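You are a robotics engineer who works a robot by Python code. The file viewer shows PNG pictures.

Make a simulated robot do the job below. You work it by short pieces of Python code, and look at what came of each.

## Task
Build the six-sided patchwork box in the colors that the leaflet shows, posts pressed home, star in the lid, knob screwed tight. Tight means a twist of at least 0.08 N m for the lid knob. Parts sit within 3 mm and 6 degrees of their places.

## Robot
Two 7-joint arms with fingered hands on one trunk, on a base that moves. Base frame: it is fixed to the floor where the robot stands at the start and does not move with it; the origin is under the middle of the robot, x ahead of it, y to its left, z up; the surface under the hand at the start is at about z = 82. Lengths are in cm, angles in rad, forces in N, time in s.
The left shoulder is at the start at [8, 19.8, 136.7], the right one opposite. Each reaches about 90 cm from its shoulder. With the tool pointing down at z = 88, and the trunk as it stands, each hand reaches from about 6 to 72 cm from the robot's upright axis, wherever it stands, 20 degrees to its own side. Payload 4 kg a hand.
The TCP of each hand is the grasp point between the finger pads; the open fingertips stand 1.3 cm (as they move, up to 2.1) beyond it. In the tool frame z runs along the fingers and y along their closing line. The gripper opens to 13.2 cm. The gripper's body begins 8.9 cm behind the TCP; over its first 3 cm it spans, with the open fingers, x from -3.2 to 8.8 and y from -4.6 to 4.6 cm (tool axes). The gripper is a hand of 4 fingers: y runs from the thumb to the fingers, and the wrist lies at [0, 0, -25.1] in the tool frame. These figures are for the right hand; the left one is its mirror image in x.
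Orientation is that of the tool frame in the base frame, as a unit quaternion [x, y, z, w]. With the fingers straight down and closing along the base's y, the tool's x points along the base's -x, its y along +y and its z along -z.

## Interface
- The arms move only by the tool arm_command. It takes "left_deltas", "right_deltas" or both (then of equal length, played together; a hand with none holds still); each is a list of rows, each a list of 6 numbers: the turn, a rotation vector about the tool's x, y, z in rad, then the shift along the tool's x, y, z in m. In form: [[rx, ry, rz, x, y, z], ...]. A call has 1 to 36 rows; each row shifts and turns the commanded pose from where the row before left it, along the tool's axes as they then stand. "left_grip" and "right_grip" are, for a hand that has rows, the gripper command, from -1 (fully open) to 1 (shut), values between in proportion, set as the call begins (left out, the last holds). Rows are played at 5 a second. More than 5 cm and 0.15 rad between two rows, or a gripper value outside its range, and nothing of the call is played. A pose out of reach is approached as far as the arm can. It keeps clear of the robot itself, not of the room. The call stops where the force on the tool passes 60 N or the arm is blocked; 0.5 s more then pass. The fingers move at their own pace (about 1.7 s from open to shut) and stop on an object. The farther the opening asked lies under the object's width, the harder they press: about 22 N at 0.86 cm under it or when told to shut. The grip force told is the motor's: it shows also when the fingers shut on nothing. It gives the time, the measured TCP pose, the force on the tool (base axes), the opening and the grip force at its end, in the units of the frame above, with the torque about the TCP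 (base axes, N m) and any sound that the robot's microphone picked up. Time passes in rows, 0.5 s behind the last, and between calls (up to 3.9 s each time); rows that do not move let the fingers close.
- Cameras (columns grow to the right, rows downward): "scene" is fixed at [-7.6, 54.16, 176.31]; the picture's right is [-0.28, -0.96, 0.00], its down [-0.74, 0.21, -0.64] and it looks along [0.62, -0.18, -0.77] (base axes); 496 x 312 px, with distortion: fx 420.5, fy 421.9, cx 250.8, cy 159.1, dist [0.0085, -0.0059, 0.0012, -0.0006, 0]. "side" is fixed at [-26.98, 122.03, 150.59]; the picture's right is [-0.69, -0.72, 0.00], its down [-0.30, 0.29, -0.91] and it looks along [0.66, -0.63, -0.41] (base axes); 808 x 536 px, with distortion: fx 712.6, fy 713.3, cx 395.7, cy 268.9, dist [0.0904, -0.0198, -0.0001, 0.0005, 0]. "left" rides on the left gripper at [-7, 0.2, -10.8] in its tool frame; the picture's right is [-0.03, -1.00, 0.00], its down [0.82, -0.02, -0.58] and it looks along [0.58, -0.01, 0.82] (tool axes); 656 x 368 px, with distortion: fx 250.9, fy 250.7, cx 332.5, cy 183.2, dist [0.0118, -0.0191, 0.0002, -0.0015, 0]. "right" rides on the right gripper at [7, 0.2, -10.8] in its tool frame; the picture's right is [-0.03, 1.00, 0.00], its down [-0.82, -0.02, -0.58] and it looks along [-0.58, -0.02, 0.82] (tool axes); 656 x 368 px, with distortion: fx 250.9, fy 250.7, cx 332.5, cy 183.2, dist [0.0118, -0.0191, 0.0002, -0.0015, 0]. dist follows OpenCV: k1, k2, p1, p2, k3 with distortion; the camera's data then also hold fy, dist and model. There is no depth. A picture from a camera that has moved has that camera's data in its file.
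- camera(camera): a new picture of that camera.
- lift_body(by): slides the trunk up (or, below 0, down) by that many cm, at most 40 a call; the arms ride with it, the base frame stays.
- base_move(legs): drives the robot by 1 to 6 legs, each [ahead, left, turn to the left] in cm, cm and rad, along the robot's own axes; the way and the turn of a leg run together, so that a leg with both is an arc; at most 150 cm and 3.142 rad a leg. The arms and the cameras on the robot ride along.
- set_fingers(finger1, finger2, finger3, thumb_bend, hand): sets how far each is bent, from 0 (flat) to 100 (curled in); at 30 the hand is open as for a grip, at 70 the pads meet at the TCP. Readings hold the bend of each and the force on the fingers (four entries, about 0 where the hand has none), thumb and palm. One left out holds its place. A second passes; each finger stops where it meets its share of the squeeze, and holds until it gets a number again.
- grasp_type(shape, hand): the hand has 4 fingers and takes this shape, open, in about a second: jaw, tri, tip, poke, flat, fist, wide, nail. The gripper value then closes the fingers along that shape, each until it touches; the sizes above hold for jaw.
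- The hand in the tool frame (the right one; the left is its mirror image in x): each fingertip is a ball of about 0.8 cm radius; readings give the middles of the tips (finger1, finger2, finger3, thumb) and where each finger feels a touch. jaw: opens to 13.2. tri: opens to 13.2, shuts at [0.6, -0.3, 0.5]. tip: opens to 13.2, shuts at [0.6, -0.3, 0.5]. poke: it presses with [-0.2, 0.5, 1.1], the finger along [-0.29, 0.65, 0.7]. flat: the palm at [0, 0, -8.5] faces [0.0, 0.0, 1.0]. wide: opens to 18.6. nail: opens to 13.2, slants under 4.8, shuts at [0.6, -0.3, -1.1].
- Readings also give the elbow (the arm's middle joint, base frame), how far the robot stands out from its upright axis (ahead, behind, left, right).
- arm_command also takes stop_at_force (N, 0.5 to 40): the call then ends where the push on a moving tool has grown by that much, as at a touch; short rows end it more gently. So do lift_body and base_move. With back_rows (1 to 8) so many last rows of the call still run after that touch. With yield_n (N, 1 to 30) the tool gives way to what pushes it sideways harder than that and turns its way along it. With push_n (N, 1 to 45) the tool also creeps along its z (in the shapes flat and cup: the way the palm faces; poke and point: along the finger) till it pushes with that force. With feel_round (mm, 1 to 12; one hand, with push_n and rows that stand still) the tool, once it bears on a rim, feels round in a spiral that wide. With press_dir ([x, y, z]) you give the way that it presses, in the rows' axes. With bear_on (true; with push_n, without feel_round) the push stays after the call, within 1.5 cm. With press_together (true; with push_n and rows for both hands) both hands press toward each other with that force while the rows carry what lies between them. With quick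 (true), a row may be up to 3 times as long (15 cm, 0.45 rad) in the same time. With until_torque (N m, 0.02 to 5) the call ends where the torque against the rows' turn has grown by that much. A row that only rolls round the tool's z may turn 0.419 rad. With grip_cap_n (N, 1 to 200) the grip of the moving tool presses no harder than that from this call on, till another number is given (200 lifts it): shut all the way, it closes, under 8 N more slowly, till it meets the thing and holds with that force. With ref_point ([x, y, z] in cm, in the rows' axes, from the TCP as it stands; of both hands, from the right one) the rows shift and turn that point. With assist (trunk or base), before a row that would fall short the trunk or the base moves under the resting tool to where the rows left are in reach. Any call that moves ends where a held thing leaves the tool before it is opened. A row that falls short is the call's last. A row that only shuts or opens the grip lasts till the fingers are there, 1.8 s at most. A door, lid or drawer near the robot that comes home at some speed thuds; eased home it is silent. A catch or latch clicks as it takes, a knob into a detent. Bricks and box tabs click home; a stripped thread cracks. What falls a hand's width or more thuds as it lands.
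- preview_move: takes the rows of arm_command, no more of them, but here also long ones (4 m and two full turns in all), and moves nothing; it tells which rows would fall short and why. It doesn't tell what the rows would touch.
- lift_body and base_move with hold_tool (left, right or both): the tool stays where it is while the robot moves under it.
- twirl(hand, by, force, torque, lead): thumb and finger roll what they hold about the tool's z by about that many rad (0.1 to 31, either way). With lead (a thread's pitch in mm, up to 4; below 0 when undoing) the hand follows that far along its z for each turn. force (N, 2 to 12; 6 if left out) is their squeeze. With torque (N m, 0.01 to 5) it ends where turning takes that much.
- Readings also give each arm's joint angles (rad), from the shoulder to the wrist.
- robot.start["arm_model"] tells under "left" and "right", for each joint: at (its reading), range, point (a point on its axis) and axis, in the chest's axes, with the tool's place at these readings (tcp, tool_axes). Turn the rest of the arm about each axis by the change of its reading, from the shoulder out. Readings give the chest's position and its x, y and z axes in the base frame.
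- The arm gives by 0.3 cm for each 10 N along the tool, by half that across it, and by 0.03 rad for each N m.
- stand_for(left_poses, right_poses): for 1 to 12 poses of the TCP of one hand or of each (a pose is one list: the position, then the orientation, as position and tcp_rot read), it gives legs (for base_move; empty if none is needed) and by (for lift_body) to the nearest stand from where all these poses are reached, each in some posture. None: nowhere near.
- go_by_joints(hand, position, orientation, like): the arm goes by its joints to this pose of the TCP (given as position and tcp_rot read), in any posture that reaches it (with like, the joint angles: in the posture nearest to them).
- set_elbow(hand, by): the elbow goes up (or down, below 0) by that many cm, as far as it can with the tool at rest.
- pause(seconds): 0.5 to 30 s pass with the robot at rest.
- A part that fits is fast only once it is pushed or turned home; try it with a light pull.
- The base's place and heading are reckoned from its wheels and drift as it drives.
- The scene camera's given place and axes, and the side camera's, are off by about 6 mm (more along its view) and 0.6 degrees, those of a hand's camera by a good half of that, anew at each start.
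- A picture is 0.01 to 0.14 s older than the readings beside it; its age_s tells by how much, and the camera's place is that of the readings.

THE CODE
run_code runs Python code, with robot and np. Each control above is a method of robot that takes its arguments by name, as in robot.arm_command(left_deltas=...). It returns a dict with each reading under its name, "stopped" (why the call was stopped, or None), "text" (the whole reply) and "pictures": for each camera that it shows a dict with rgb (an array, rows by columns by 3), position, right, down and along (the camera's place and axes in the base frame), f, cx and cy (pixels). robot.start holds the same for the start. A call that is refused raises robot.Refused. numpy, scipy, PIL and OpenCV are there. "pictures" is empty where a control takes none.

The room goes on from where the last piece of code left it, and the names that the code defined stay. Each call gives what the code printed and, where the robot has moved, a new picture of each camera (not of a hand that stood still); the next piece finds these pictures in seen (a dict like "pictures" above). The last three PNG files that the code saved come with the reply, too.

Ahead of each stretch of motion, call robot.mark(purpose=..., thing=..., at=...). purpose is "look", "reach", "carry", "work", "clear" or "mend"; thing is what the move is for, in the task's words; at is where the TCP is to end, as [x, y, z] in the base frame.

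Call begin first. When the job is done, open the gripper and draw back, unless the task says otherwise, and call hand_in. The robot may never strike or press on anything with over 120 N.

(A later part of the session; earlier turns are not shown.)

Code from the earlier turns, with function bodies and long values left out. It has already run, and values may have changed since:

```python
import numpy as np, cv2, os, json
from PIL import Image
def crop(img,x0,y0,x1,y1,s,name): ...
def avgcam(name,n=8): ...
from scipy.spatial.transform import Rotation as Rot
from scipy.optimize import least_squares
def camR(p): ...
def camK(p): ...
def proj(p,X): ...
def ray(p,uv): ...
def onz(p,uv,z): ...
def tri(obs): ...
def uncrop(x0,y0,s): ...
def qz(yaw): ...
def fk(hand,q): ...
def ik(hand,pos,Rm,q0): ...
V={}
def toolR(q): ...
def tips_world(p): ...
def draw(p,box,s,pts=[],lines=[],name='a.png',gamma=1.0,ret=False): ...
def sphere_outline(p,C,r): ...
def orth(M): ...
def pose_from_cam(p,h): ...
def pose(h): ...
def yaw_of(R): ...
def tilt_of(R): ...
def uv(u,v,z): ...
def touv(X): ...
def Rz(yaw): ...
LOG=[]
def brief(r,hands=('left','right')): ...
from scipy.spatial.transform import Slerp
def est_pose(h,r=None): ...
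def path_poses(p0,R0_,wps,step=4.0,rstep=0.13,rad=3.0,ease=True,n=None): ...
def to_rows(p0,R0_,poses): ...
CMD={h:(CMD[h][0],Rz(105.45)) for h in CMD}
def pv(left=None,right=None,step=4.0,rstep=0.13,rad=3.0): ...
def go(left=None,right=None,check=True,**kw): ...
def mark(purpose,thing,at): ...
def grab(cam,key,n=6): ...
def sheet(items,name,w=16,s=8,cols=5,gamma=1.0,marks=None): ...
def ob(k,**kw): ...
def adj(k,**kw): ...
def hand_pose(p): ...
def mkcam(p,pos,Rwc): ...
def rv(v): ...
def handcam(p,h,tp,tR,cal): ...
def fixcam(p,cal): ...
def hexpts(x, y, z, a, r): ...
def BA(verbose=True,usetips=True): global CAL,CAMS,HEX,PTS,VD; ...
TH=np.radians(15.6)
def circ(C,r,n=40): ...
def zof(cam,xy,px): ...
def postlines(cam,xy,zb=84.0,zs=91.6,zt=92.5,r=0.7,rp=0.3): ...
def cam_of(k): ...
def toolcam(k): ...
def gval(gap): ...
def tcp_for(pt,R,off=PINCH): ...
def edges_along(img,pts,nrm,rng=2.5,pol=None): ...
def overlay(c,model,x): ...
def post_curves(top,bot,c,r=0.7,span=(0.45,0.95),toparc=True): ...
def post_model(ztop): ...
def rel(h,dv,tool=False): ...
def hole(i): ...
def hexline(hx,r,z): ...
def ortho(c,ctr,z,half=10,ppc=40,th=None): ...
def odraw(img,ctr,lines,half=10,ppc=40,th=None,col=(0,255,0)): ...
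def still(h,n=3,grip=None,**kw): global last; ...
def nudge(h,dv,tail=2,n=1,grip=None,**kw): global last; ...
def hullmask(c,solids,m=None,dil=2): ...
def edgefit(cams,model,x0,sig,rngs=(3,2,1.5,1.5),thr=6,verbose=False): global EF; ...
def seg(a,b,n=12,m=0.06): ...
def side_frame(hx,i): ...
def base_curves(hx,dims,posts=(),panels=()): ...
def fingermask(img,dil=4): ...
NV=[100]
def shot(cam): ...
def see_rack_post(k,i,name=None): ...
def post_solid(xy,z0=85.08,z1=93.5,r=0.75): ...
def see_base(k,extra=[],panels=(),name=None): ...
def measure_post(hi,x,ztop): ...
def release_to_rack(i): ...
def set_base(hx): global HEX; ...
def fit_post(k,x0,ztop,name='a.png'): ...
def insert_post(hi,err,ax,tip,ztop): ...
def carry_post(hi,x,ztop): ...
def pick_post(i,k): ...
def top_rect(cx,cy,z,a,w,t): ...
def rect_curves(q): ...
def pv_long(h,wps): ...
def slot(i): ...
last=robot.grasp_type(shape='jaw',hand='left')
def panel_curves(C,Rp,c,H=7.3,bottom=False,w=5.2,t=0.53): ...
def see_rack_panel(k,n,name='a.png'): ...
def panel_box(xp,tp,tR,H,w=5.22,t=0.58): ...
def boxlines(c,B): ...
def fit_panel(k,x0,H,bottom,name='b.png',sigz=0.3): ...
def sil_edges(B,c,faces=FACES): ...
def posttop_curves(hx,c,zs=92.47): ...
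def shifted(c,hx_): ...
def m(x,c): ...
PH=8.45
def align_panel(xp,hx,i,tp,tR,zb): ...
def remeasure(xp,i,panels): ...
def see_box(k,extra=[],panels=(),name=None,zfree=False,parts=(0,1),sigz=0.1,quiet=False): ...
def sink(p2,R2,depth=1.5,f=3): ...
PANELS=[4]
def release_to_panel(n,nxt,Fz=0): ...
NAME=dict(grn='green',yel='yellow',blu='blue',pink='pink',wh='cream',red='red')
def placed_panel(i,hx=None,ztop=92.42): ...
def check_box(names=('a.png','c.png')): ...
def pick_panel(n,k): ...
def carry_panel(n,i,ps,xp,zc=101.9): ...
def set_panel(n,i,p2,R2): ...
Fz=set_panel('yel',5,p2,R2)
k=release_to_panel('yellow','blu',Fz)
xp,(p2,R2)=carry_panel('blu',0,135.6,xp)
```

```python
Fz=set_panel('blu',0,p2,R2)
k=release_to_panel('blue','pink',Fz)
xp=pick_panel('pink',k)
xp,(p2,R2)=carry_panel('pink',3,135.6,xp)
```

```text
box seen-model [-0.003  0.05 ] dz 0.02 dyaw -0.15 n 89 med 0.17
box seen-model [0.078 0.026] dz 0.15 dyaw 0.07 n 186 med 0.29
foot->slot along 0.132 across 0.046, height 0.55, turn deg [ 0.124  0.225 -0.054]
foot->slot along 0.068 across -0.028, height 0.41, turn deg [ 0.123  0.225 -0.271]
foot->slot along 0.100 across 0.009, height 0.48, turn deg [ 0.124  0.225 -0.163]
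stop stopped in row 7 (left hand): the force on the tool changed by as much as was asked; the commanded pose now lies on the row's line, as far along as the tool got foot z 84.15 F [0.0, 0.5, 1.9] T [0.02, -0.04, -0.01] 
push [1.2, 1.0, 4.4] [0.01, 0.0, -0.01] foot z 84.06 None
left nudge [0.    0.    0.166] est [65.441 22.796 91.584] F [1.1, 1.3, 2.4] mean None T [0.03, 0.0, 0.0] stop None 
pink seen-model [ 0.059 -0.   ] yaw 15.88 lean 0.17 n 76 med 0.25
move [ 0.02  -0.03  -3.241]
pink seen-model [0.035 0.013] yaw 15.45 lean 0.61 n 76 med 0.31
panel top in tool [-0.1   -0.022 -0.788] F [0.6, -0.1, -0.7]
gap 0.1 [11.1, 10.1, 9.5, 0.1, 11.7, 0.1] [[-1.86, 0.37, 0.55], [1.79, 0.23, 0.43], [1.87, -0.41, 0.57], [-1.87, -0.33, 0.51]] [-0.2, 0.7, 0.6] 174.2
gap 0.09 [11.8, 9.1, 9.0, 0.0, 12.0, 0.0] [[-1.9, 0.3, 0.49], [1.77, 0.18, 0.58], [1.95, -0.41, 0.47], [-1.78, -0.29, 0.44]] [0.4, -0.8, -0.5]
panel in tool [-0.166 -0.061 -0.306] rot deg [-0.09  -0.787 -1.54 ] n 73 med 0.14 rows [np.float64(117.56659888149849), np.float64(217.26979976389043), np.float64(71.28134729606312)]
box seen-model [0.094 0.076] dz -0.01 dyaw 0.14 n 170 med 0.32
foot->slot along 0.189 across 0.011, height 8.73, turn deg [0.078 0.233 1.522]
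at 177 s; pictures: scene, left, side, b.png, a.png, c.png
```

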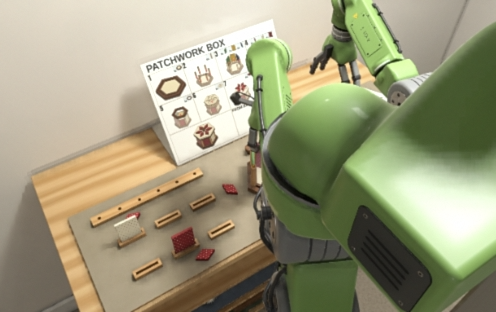

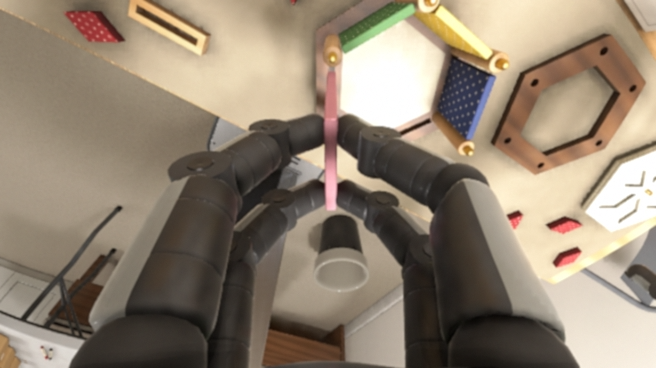

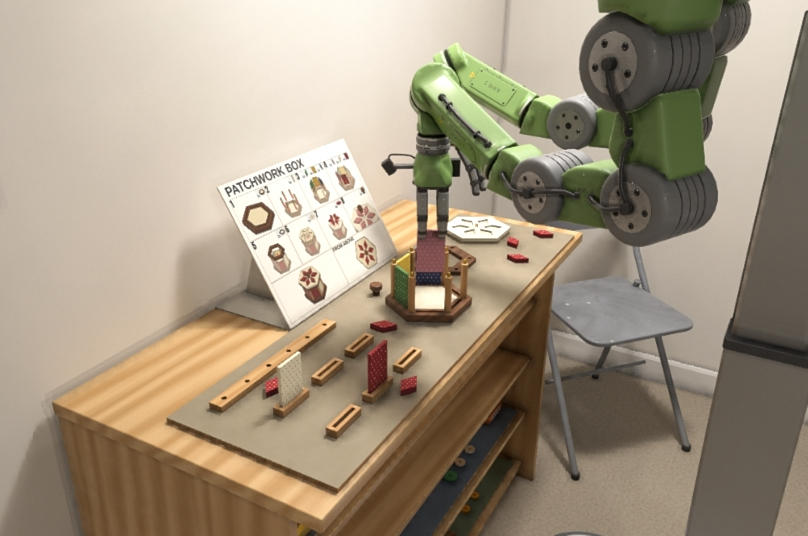

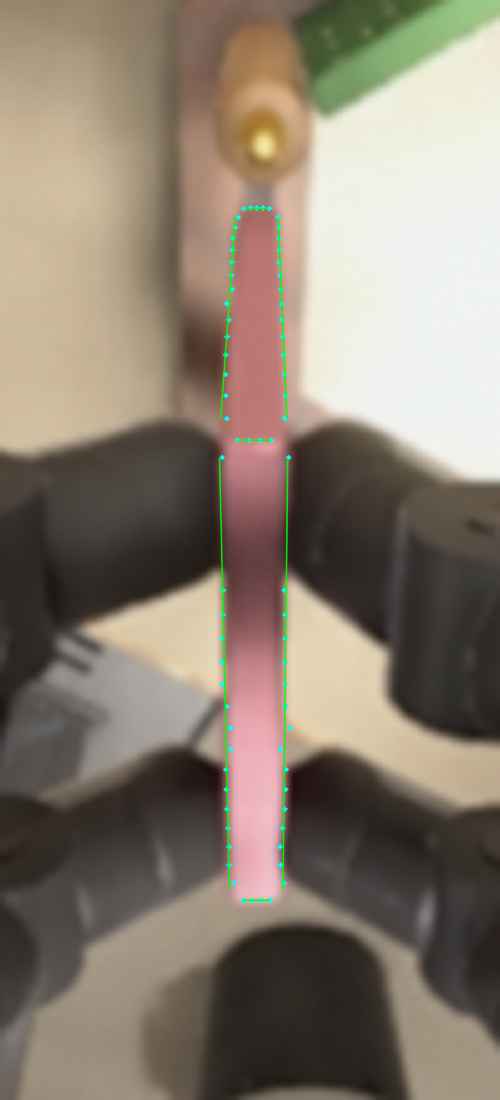

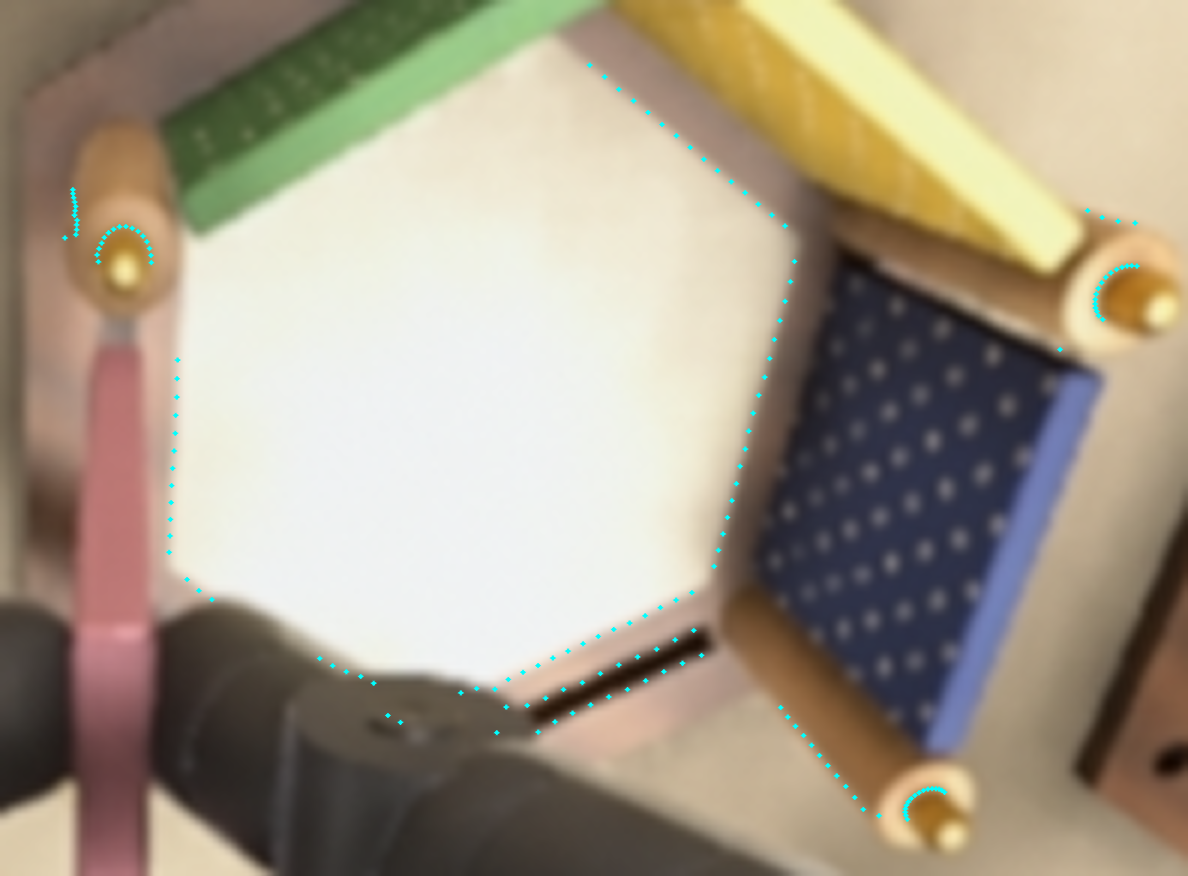

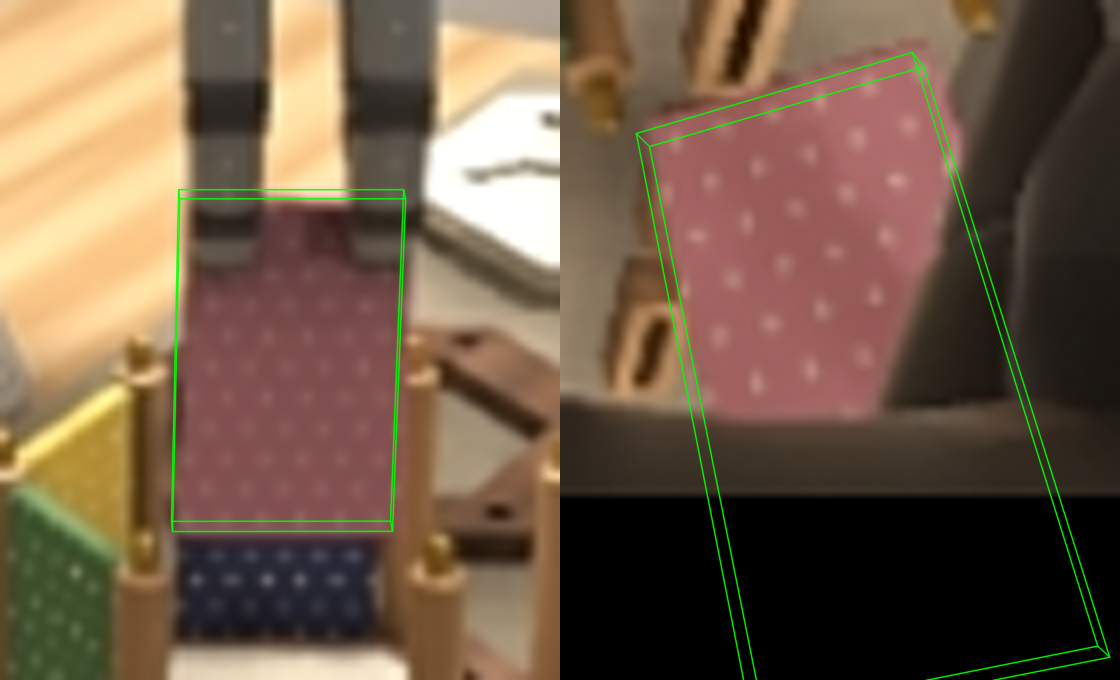

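```python
xp=xp+np.array([0.07,0,0.15,0,0,0])
p2=p2-R2@np.array([0.06,0,0.15])
Fz=set_panel('pink',3,p2,R2)
```

```text
box seen-model [ 0.114 -0.   ] dz -0.01 dyaw -0.18 n 51 med 0.06
box seen-model [0.096 0.01 ] dz 0.15 dyaw -0.24 n 142 med 0.53
foot->slot along -0.148 across -0.030, height 0.50, turn deg [0.087 0.236 0.417]
foot->slot along -0.149 across -0.010, height 0.34, turn deg [0.087 0.236 0.477]
foot->slot along -0.149 across -0.010, height 0.34, turn deg [0.087 0.236 0.477]
stop stopped in row 4 (left hand): the force on the tool changed by as much as was asked; the commanded pose now lies on the row's line, as far along as the tool got foot z 85.15 F [-1.1, -0.5, 0.5] T [-0.02, 0.06, 0.02] 
Traceback (most recent call last):
  File "code54", line 4, in <module>
    Fz=set_panel('pink',3,p2,R2)
  File "code51", line 13, in set_panel
    assert z<84.45,'not in the slot'
           ^^^^^^^
AssertionError: not in the slot
at 182 s; pictures: scene, left, side, a.png
```

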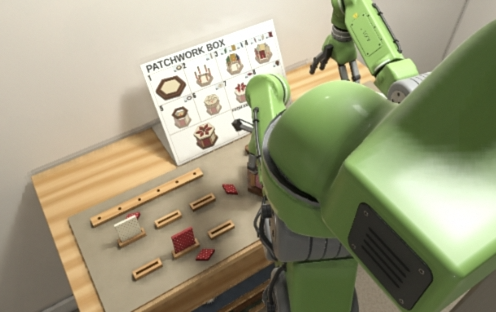

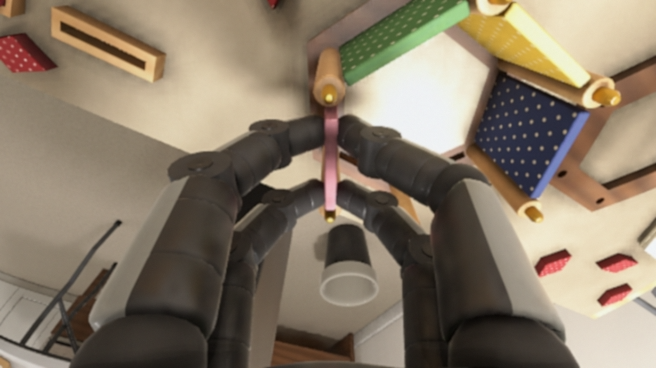

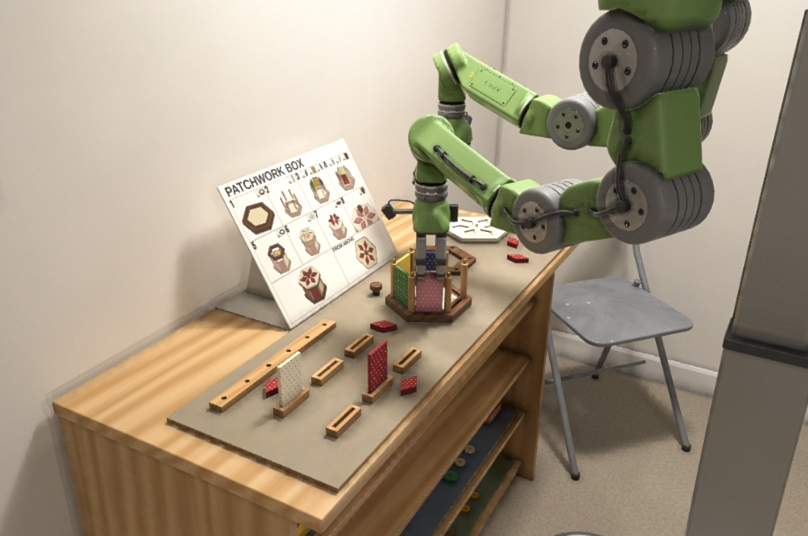

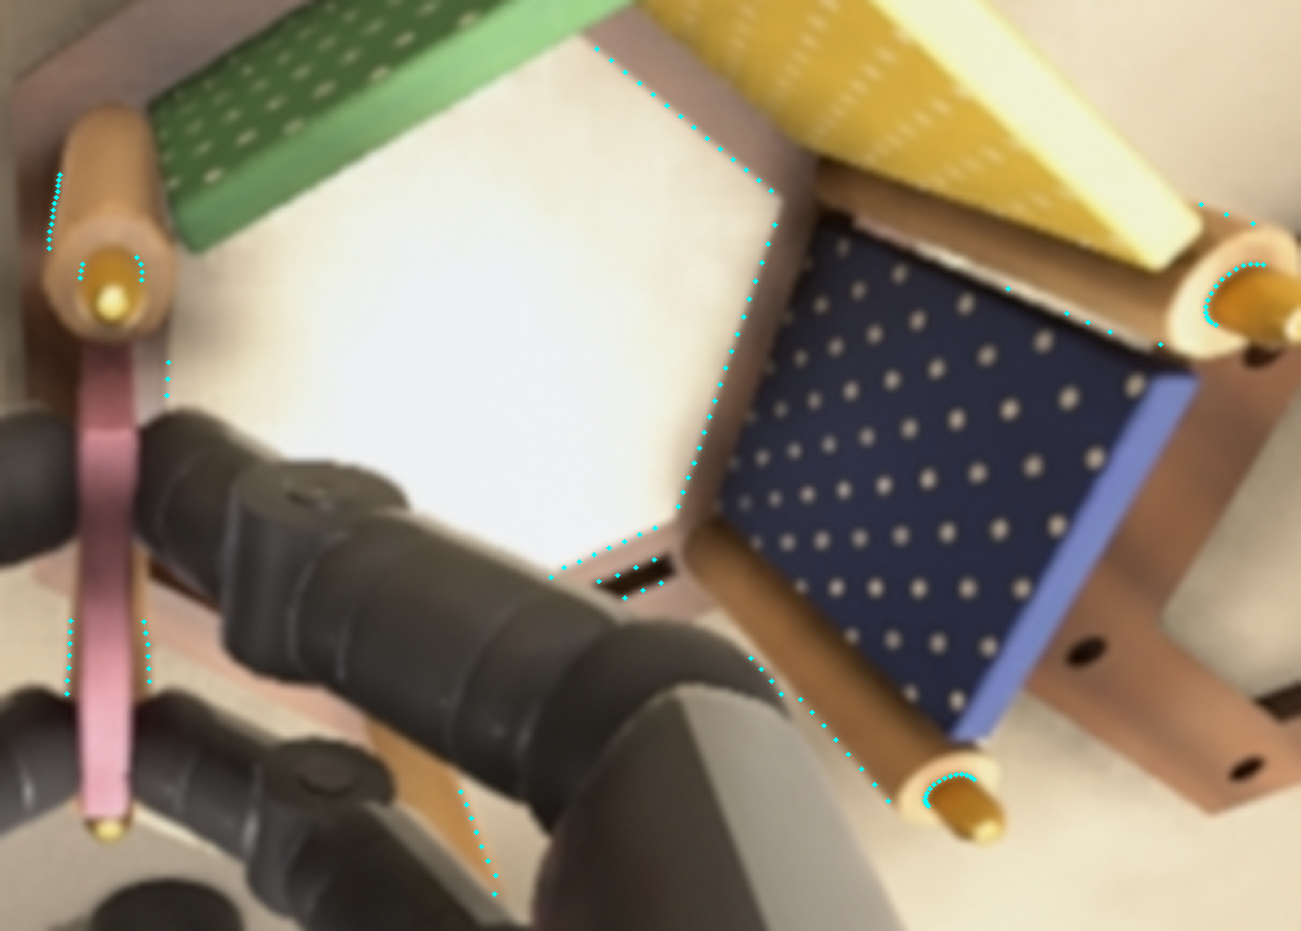

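```python
k=shot('left');ks=grab('side','SDp',10) and 'SDp';kr=shot('right');tp,tR=hand_pose(V[k]);B=panel_box(xp,tp,tR,PH)
ex=[B]+[placed_panel(j) for j in PANELS]
ha=see_box(k,ex,PANELS,None,True,(0,),0.15);hb=see_box(k,ex,PANELS,None,True,(0,1),0.1)
align_panel(xp,ha,3,tp,tR,0.3);align_panel(xp,hb,3,tp,tR,0.3)
C=cam_of(ks);draw(C,(405,268,455,322),18,name='a.png',gamma=0.7)
c=toolcam(k);draw(c,(295,40,365,230),6,[],[proj(c,L) for L in panel_curves(xp[:3],rv(xp[3:6]),c,PH,True,5.22,0.58)],name='b.png',gamma=0.8)
C=cam_of(kr);q=proj(C,B.mean(0))[0];draw(C,(q[0]-35,q[1]-45,q[0]+35,q[1]+35),12,[],boxlines(C,B),name='c.png',gamma=0.7)
print(last['left_touch'])
```

```text
box seen-model [0.109 0.106] dz -0.03 dyaw -0.33 n 47 med 0.05
box seen-model [0.076 0.142] dz 0.20 dyaw -0.35 n 133 med 0.46
foot->slot along 0.057 across 0.011, height 0.11, turn deg [0.204 0.156 0.044]
foot->slot along 0.054 across 0.059, height -0.12, turn deg [0.204 0.156 0.062]
[[-1.83, 0.34, 0.5], [1.78, 0.31, 0.48], [1.83, -0.31, 0.52], [-1.78, -0.28, 0.47]]
at 182 s; pictures: a.png, b.png, c.png
```

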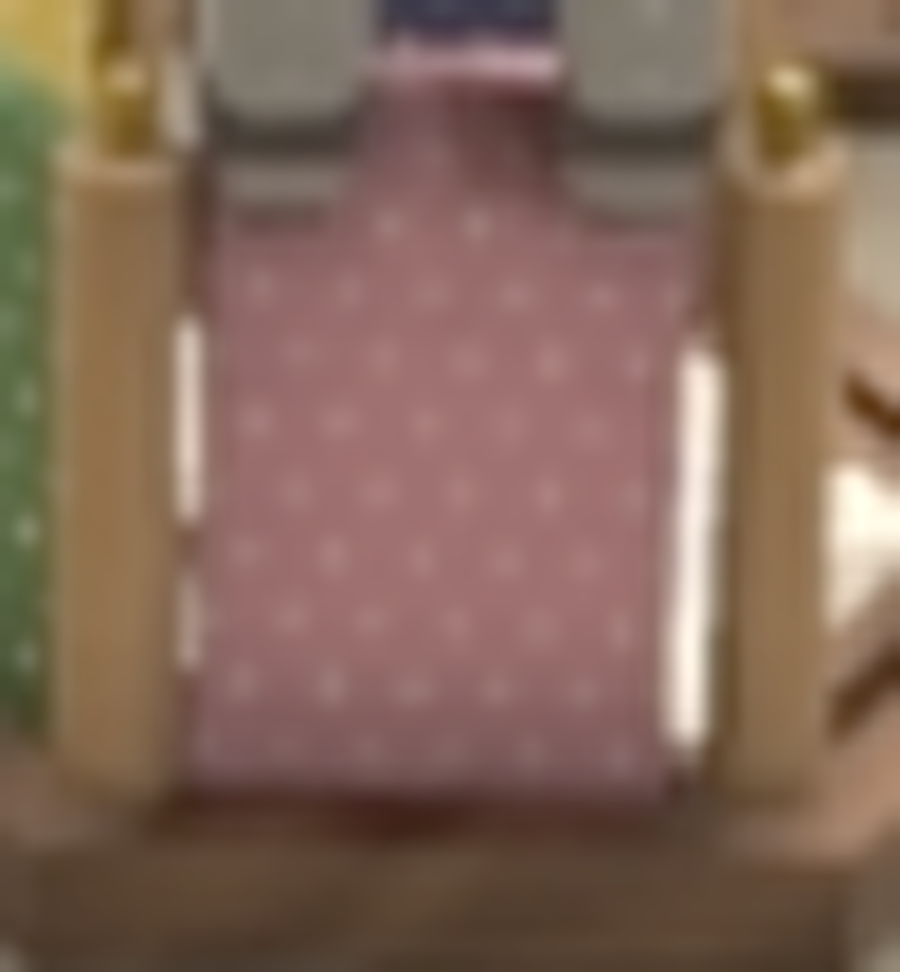

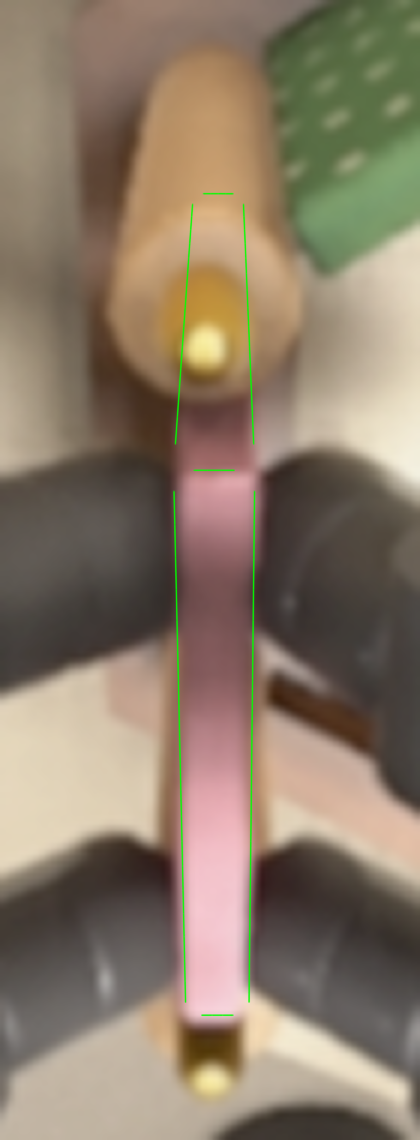

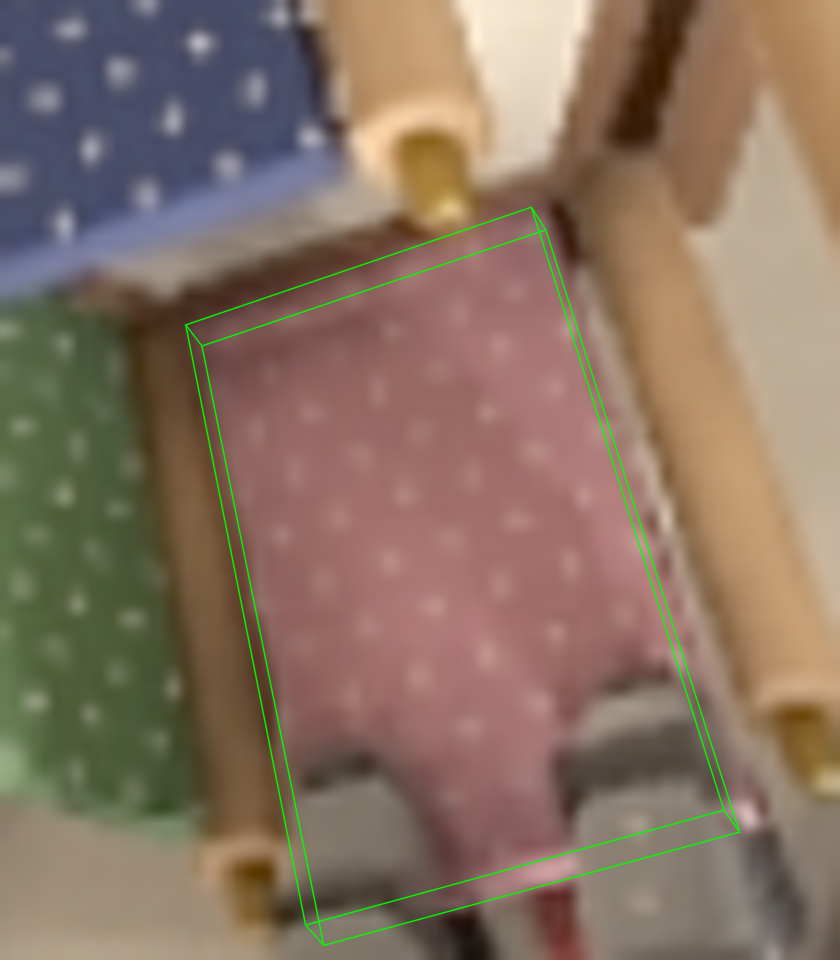

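```python
xp=xp-np.array([0.07,0,0,0,0,0])
p,R=CMD['left']
mark("mend","pink panel",p-[0,0,1.1])
p2=p+R@np.array([0.125,0.03,0])+[0,0,0.2]
z=sink(p2,R,depth=1.3)
def seat(n,i):
    mark("work",NAME[n]+" panel",CMD['left'][0])
    r=still('left',2,push_n=5);F=r['left_contact_force'];tp,tR=est_pose('left')
    print('push',F,r['left_torque'],'foot z %.2f'%(tp+tR@(xp[:3]+rv(xp[3:6])@[0,0,PH]))[2],r.get('heard'))
    CMD['left']=(np.r_[CMD['left'][0][:2],tp[2]-F[2]/17.5],CMD['left'][1])
    PANELS.append(i);return F[2]
if z<84.45: Fz=seat('pink',3)
```

```text
stop stopped in row 7 (left hand): the force on the tool changed by as much as was asked; the commanded pose now lies on the row's line, as far along as the tool got foot z 84.00 F [0.5, -0.1, 2.2] T [-0.02, 0.02, 0.0] 
push [1.1, 0.8, 4.5] [-0.04, 0.04, -0.02] foot z 83.96 None
at 185 s; pictures: scene, left, side
```

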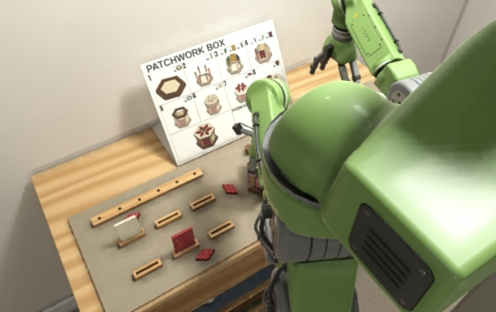

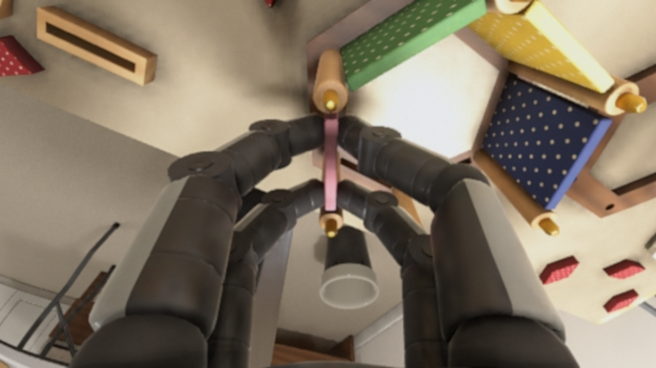

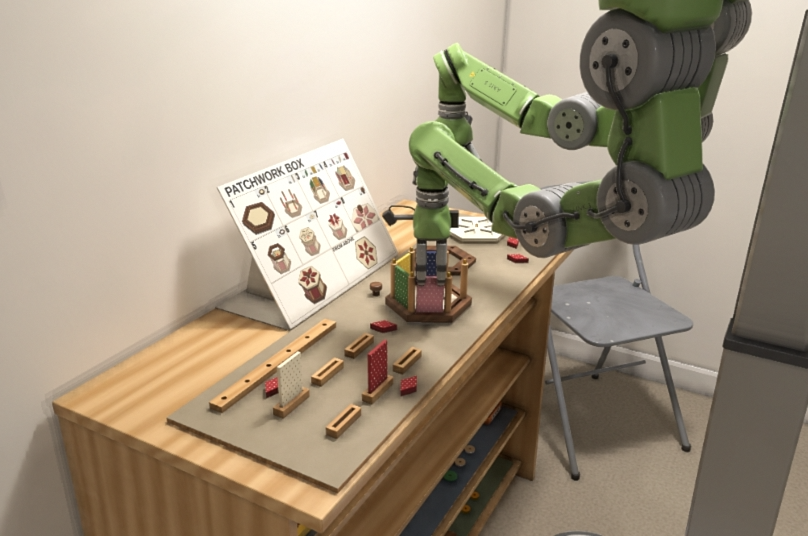

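```python
def go_poses(h,poses,grip=None,tail=0,head=0,check=True,**kw):
    global last
    rows=[[0.]*6]*head+to_rows(*CMD[h],poses)+[[0.]*6]*tail
    if check:
        t=robot.preview_move(**{h+'_deltas':rows})['text']
        if not t.startswith('every row'): raise RuntimeError('preview: '+t)
    a={h+'_deltas':rows}
    if grip is not None:a[h+'_grip']=grip
    r=robot.arm_command(**a,**kw);last=r;LOG.append(r['text']);CMD[h]=poses[-1]
    if r['stopped'] or 'out of reach' in r['text']:
        e=est_pose(h);CMD[h]=(e[0],poses[-1][1] if Rot.from_matrix(e[1].T@poses[-1][1]).magnitude()<0.02 else e[1]);print('STOPPED',r['stopped'])
        if 'out of reach' in r['text']: raise RuntimeError(r['text'])
    if r.get('heard'):print('heard',r['heard'])
    return r
def carry_panel(n,i,ps,xp,zc=102.2):
    m,a=slot(i);ps=a+180*np.round((ps-a)/180)
    R2=Rz(ps);off=xp[:3]+[0,0,PH]
    hv=np.r_[(m-R2@off)[:2],zc];p0,R=CMD['left']
    mark("carry",NAME[n]+" panel",hv-[0,0,10.5])
    pre=[(p0+[0,0,z],R) for z in(0.25,0.65,1.2,1.9)]
    ps_=pre+path_poses(*pre[-1],[(np.r_[p0[:2],100.8],R),(np.r_[0.55*p0[:2]+0.45*hv[:2],zc+0.4],Slerp([0,1],Rot.from_matrix([R,R2]))(0.5).as_matrix()),(hv,R2)],3.5,0.13,1.5)
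    go_poses('left',ps_,tail=1)
    print('gap',last['left_finger_gap'],last['left_finger forces'],last['left_touch'],last['left_contact_force'])
    k=shot('left');xp=fit_panel(k,xp,PH,True);tp,tR=hand_pose(V[k])
    B=panel_box(xp,tp,tR,PH)
    hx=see_box(k,[B]+[placed_panel(j) for j in PANELS],PANELS,'a.png',True)
    kr=shot('right');ks=shot('side');T=[]
    for kk in(ks,kr):
        C=cam_of(kk);q=proj(C,B.mean(0))[0]
        C['rgb']=cv2.copyMakeBorder(C['rgb'],0,100,0,0,cv2.BORDER_CONSTANT)
        T.append(draw(C,(round(q[0])-35,round(q[1])-45,round(q[0])+35,round(q[1])+40),8,[],boxlines(C,B),ret=True))
    Image.fromarray(np.hstack(T)).save('c.png')
    return xp,align_panel(xp,hx,i,tp,tR,0.5)
k=release_to_panel('pink','wh',Fz)
xp=pick_panel('wh',k)
xp,(p2,R2)=carry_panel('wh',1,255.6,xp)
```

```text
left nudge [0.    0.    0.171] est [56.924 31.368 92.271] F [0.2, -0.2, 1.8] mean None T [-0.04, 0.0, 0.01] stop None 
wh seen-model [0.032 0.108] yaw 16.08 lean 0.77 n 76 med 0.46
move [ 0.151 -0.012 -3.083]
wh seen-model [0.196 0.01 ] yaw 16.29 lean 0.00 n 76 med 0.51
panel top in tool [ 0.083 -0.081 -0.751] F [0.3, 0.2, 0.7]
gap 0.13 [9.9, 10.6, 10.6, 0.0, 9.7, 0.0] [[-1.76, 0.38, 0.5], [1.77, 0.33, 0.45], [1.81, -0.3, 0.49], [-1.9, -0.28, 0.46]] [0.6, -0.8, 0.5] 193.5
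gap 0.18 [10.0, 10.5, 10.6, 0.0, 9.8, 0.0] [[-1.73, 0.31, 0.45], [1.79, 0.29, 0.54], [1.82, -0.3, 0.49], [-1.83, -0.3, 0.44]] [0.0, -0.4, 0.2]
panel in tool [-0.407 -0.044 -1.972] rot deg [0.354 1.037 1.106] n 63 med 0.50 rows [np.float64(127.19854173412422), np.float64(230.31274323497348), np.float64(76.7447314323336)]
box seen-model [-0.197  0.036] dz 0.13 dyaw -0.28 n 183 med 0.30
foot->slot along 0.247 across 0.171, height 10.61, turn deg [ 0.129 -1.023 -0.746]
at 199 s; pictures: scene, left, side, b.png, a.png, c.png
```

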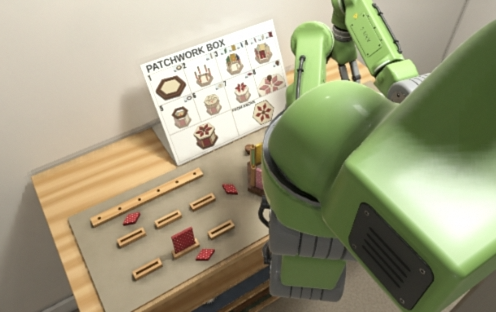

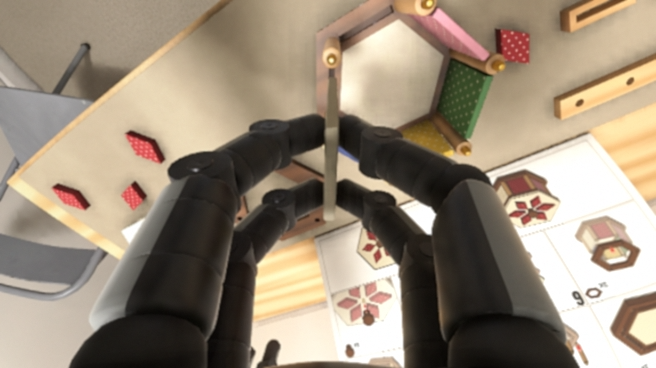

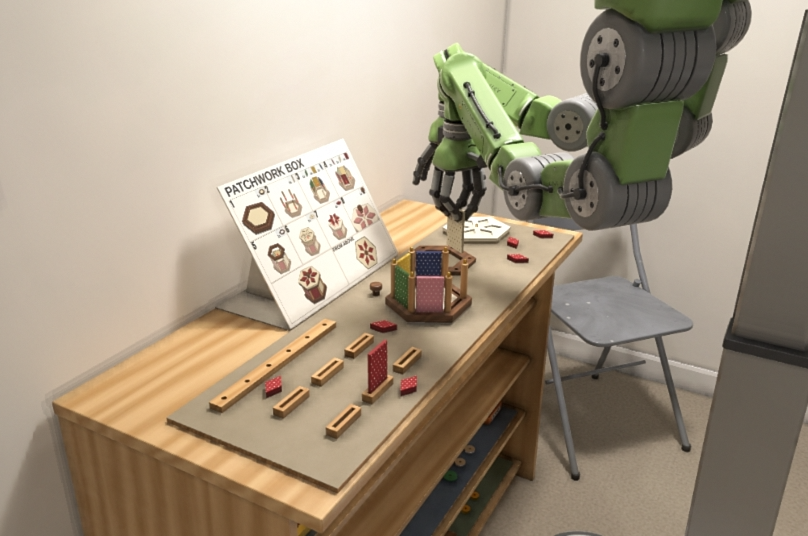

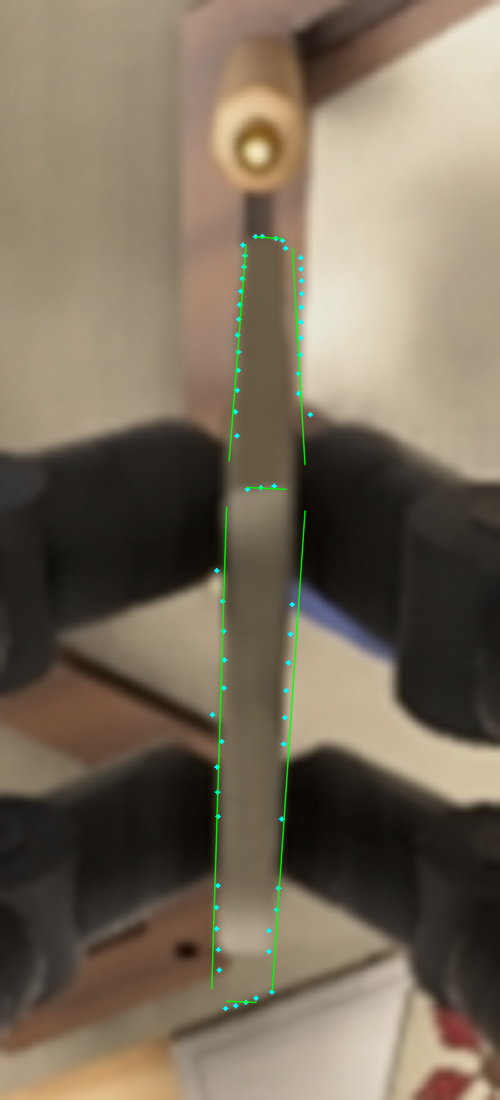

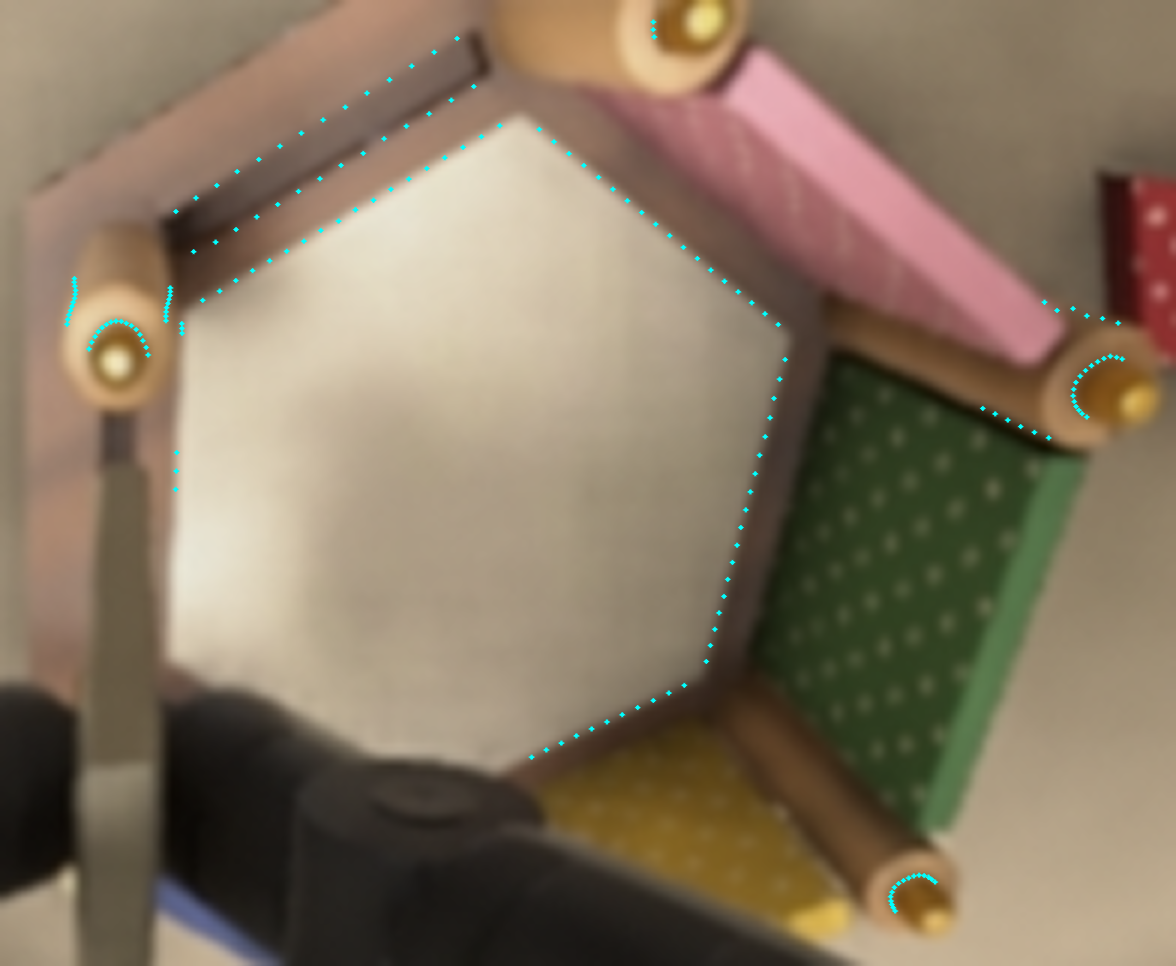

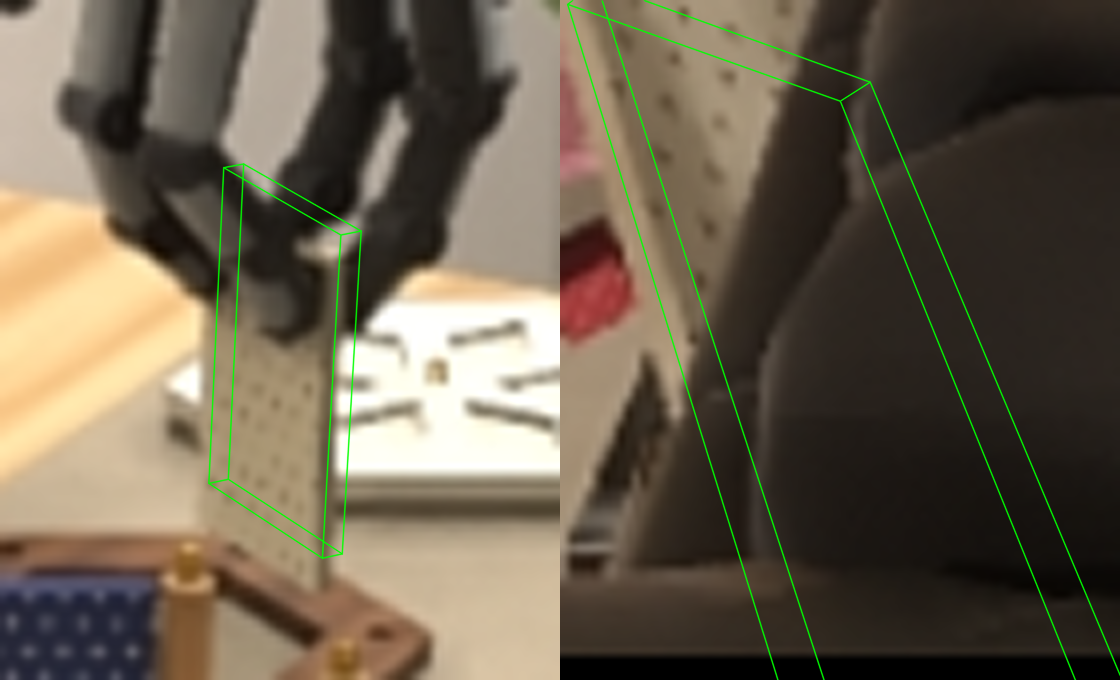

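```python
k='L%d'%(NV[0]-2);print(k,k in V)
ub=uncrop(280,30,5)
def fit_panel_pts(k,pts,x0):
    c=toolcam(k)
    f=lambda x:np.r_[(proj(c,x[:3]+np.array([[-2.61,0,0],[2.61,0,0],[-2.61,0,PH]])@rv(x[3:]).T)-pts).ravel()/0.4,x[3:]/0.03]
    x=least_squares(f,x0).x;print('from points',x[:3],np.degrees(x[3:]))
    c['mask']=fingermask(c['rgb'],1)
    m=lambda x,c:panel_curves(x[:3],rv(x[3:6]),c,PH,True,5.22,0.58)
    x=edgefit([c],m,x,[.1,.1,.1,.01,.01,.01],rngs=(1,1))
    print('panel in tool',x[:3],'rot deg',np.degrees(x[3:6]),'n',EF['n'],'med %.2f'%EF['med'])
    draw(c,(295,60,365,230),7,EF['pts'][0],overlay(c,m,x),name='b.png');return x
xp=fit_panel_pts(k,np.array([ub(260.5,488),ub(244.5,953),ub(263.5,236)]),np.array([0,0,-0.9,0,0,0]))
tp,tR=hand_pose(V[k]);B=panel_box(xp,tp,tR,PH)
hx=see_box(k,[B]+[placed_panel(j) for j in PANELS],PANELS,None,True)
p2,R2=align_panel(xp,hx,1,tp,tR,0.5)
C=cam_of('side%d'%NV[0]);q=proj(C,B.mean(0))[0];draw(C,(q[0]-35,q[1]-45,q[0]+35,q[1]+40),9,[],boxlines(C,B),name='a.png')
```

```text
L161 True
from points [ 0.002 -0.04  -0.943] [ 0.143 -0.372  0.416]
panel in tool [-0.001 -0.039 -0.939] rot deg [ 0.233 -0.262  0.789] n 66 med 0.28
box seen-model [-0.197  0.036] dz 0.12 dyaw -0.29 n 186 med 0.30
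foot->slot along 0.031 across 0.142, height 9.58, turn deg [ 0.254  0.276 -0.425]
at 199 s; pictures: b.png, a.png
```

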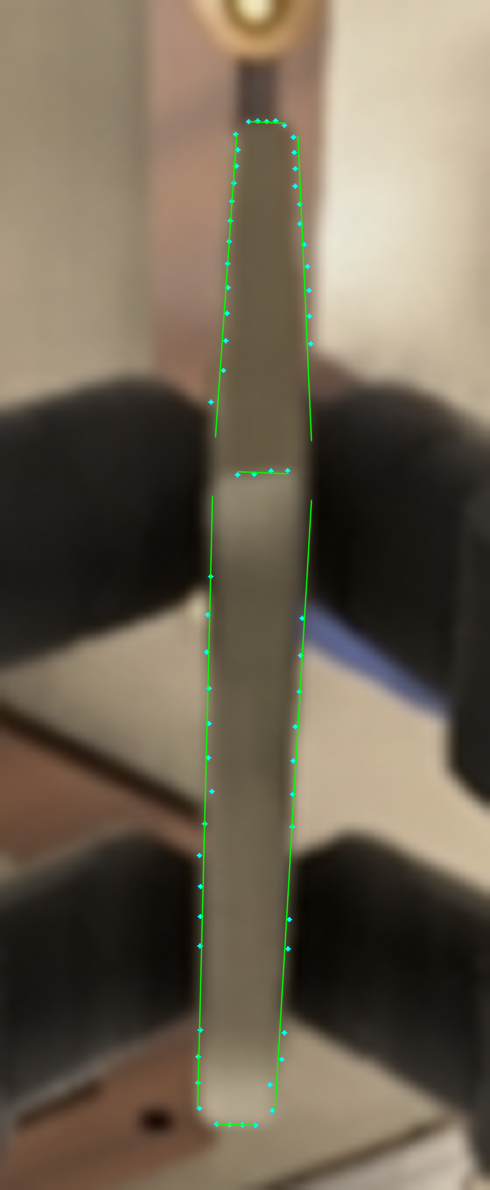

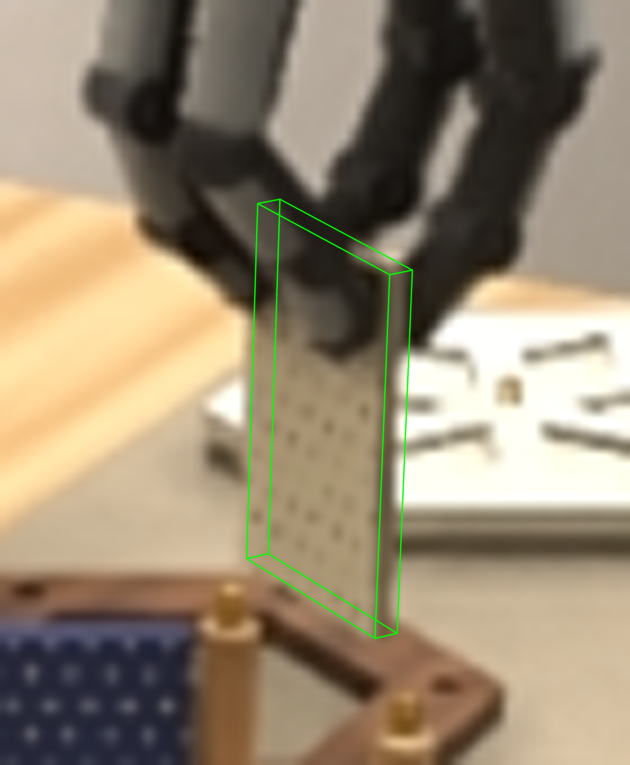

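```python
xp[3]=np.radians(0.15);xp[5]=np.radians(0.55);xp[1]=-0.032
p2,R2=align_panel(xp,hx,1,tp,tR,0.5)
Fz=set_panel('wh',1,p2,R2)
k=release_to_panel('cream','red',Fz)
xp=pick_panel('red',k)
xp,(p2,R2)=carry_panel('red',2,195.6,xp)
```

```text
foot->slot along 0.031 across 0.123, height 9.58, turn deg [ 0.337  0.277 -0.185]
box seen-model [-0.014  0.008] dz 0.01 dyaw -0.26 n 84 med 0.04
box seen-model [-0.033 -0.009] dz 0.17 dyaw -0.49 n 154 med 0.26
foot->slot along 0.082 across -0.051, height 0.58, turn deg [-0.144  0.095 -0.231]
foot->slot along 0.043 across -0.030, height 0.42, turn deg [-0.144  0.095 -0.001]
foot->slot along 0.063 across -0.041, height 0.50, turn deg [-0.144  0.095 -0.116]
stop stopped in row 7 (left hand): the force on the tool changed by as much as was asked; the commanded pose now lies on the row's line, as far along as the tool got foot z 84.13 F [-0.9, 0.3, 0.7] T [0.01, 0.0, -0.02] 
push [1.0, 0.9, 4.2] [0.01, 0.0, 0.02] foot z 84.16 None
left nudge [0.    0.    0.154] est [59.816 21.323 91.621] F [-2.5, 0.3, 3.8] mean None T [0.03, 0.02, -0.03] stop None 
red seen-model [0.105 0.125] yaw 15.79 lean 0.10 n 76 med 0.18
move [ 0.118 -0.028 -3.008]
red seen-model [ 0.094 -0.02 ] yaw 15.53 lean 0.30 n 73 med 0.23
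panel top in tool [-0.015 -0.047 -0.694] F [-0.7, 1.0, -0.4]
gap 0.2 [7.4, 7.2, 7.2, 0.0, 7.4, 0.0] [[-1.75, 0.32, 0.52], [1.88, 0.25, 0.48], [1.8, -0.28, 0.57], [-1.82, -0.25, 0.5]] [-0.6, 0.3, -0.4] 214.1
gap 0.2 [9.4, 9.2, 9.2, 0.0, 9.4, 0.0] [[-1.76, 0.31, 0.43], [1.84, 0.34, 0.48], [1.77, -0.25, 0.44], [-1.81, -0.29, 0.51]] [0.1, 0.3, -0.2]
panel in tool [-0.101 -0.01  -0.779] rot deg [ 0.114 -0.28  -0.181] n 81 med 0.17 rows [np.float64(123.14153183122335), np.float64(216.7151654423198), np.float64(75.27898250043401)]
box seen-model [0.023 0.021] dz 0.19 dyaw -0.07 n 111 med 0.19
foot->slot along 0.125 across -0.042, height 9.10, turn deg [0.077 0.034 0.516]
at 218 s; pictures: scene, left, side, b.png, a.png, c.png
```

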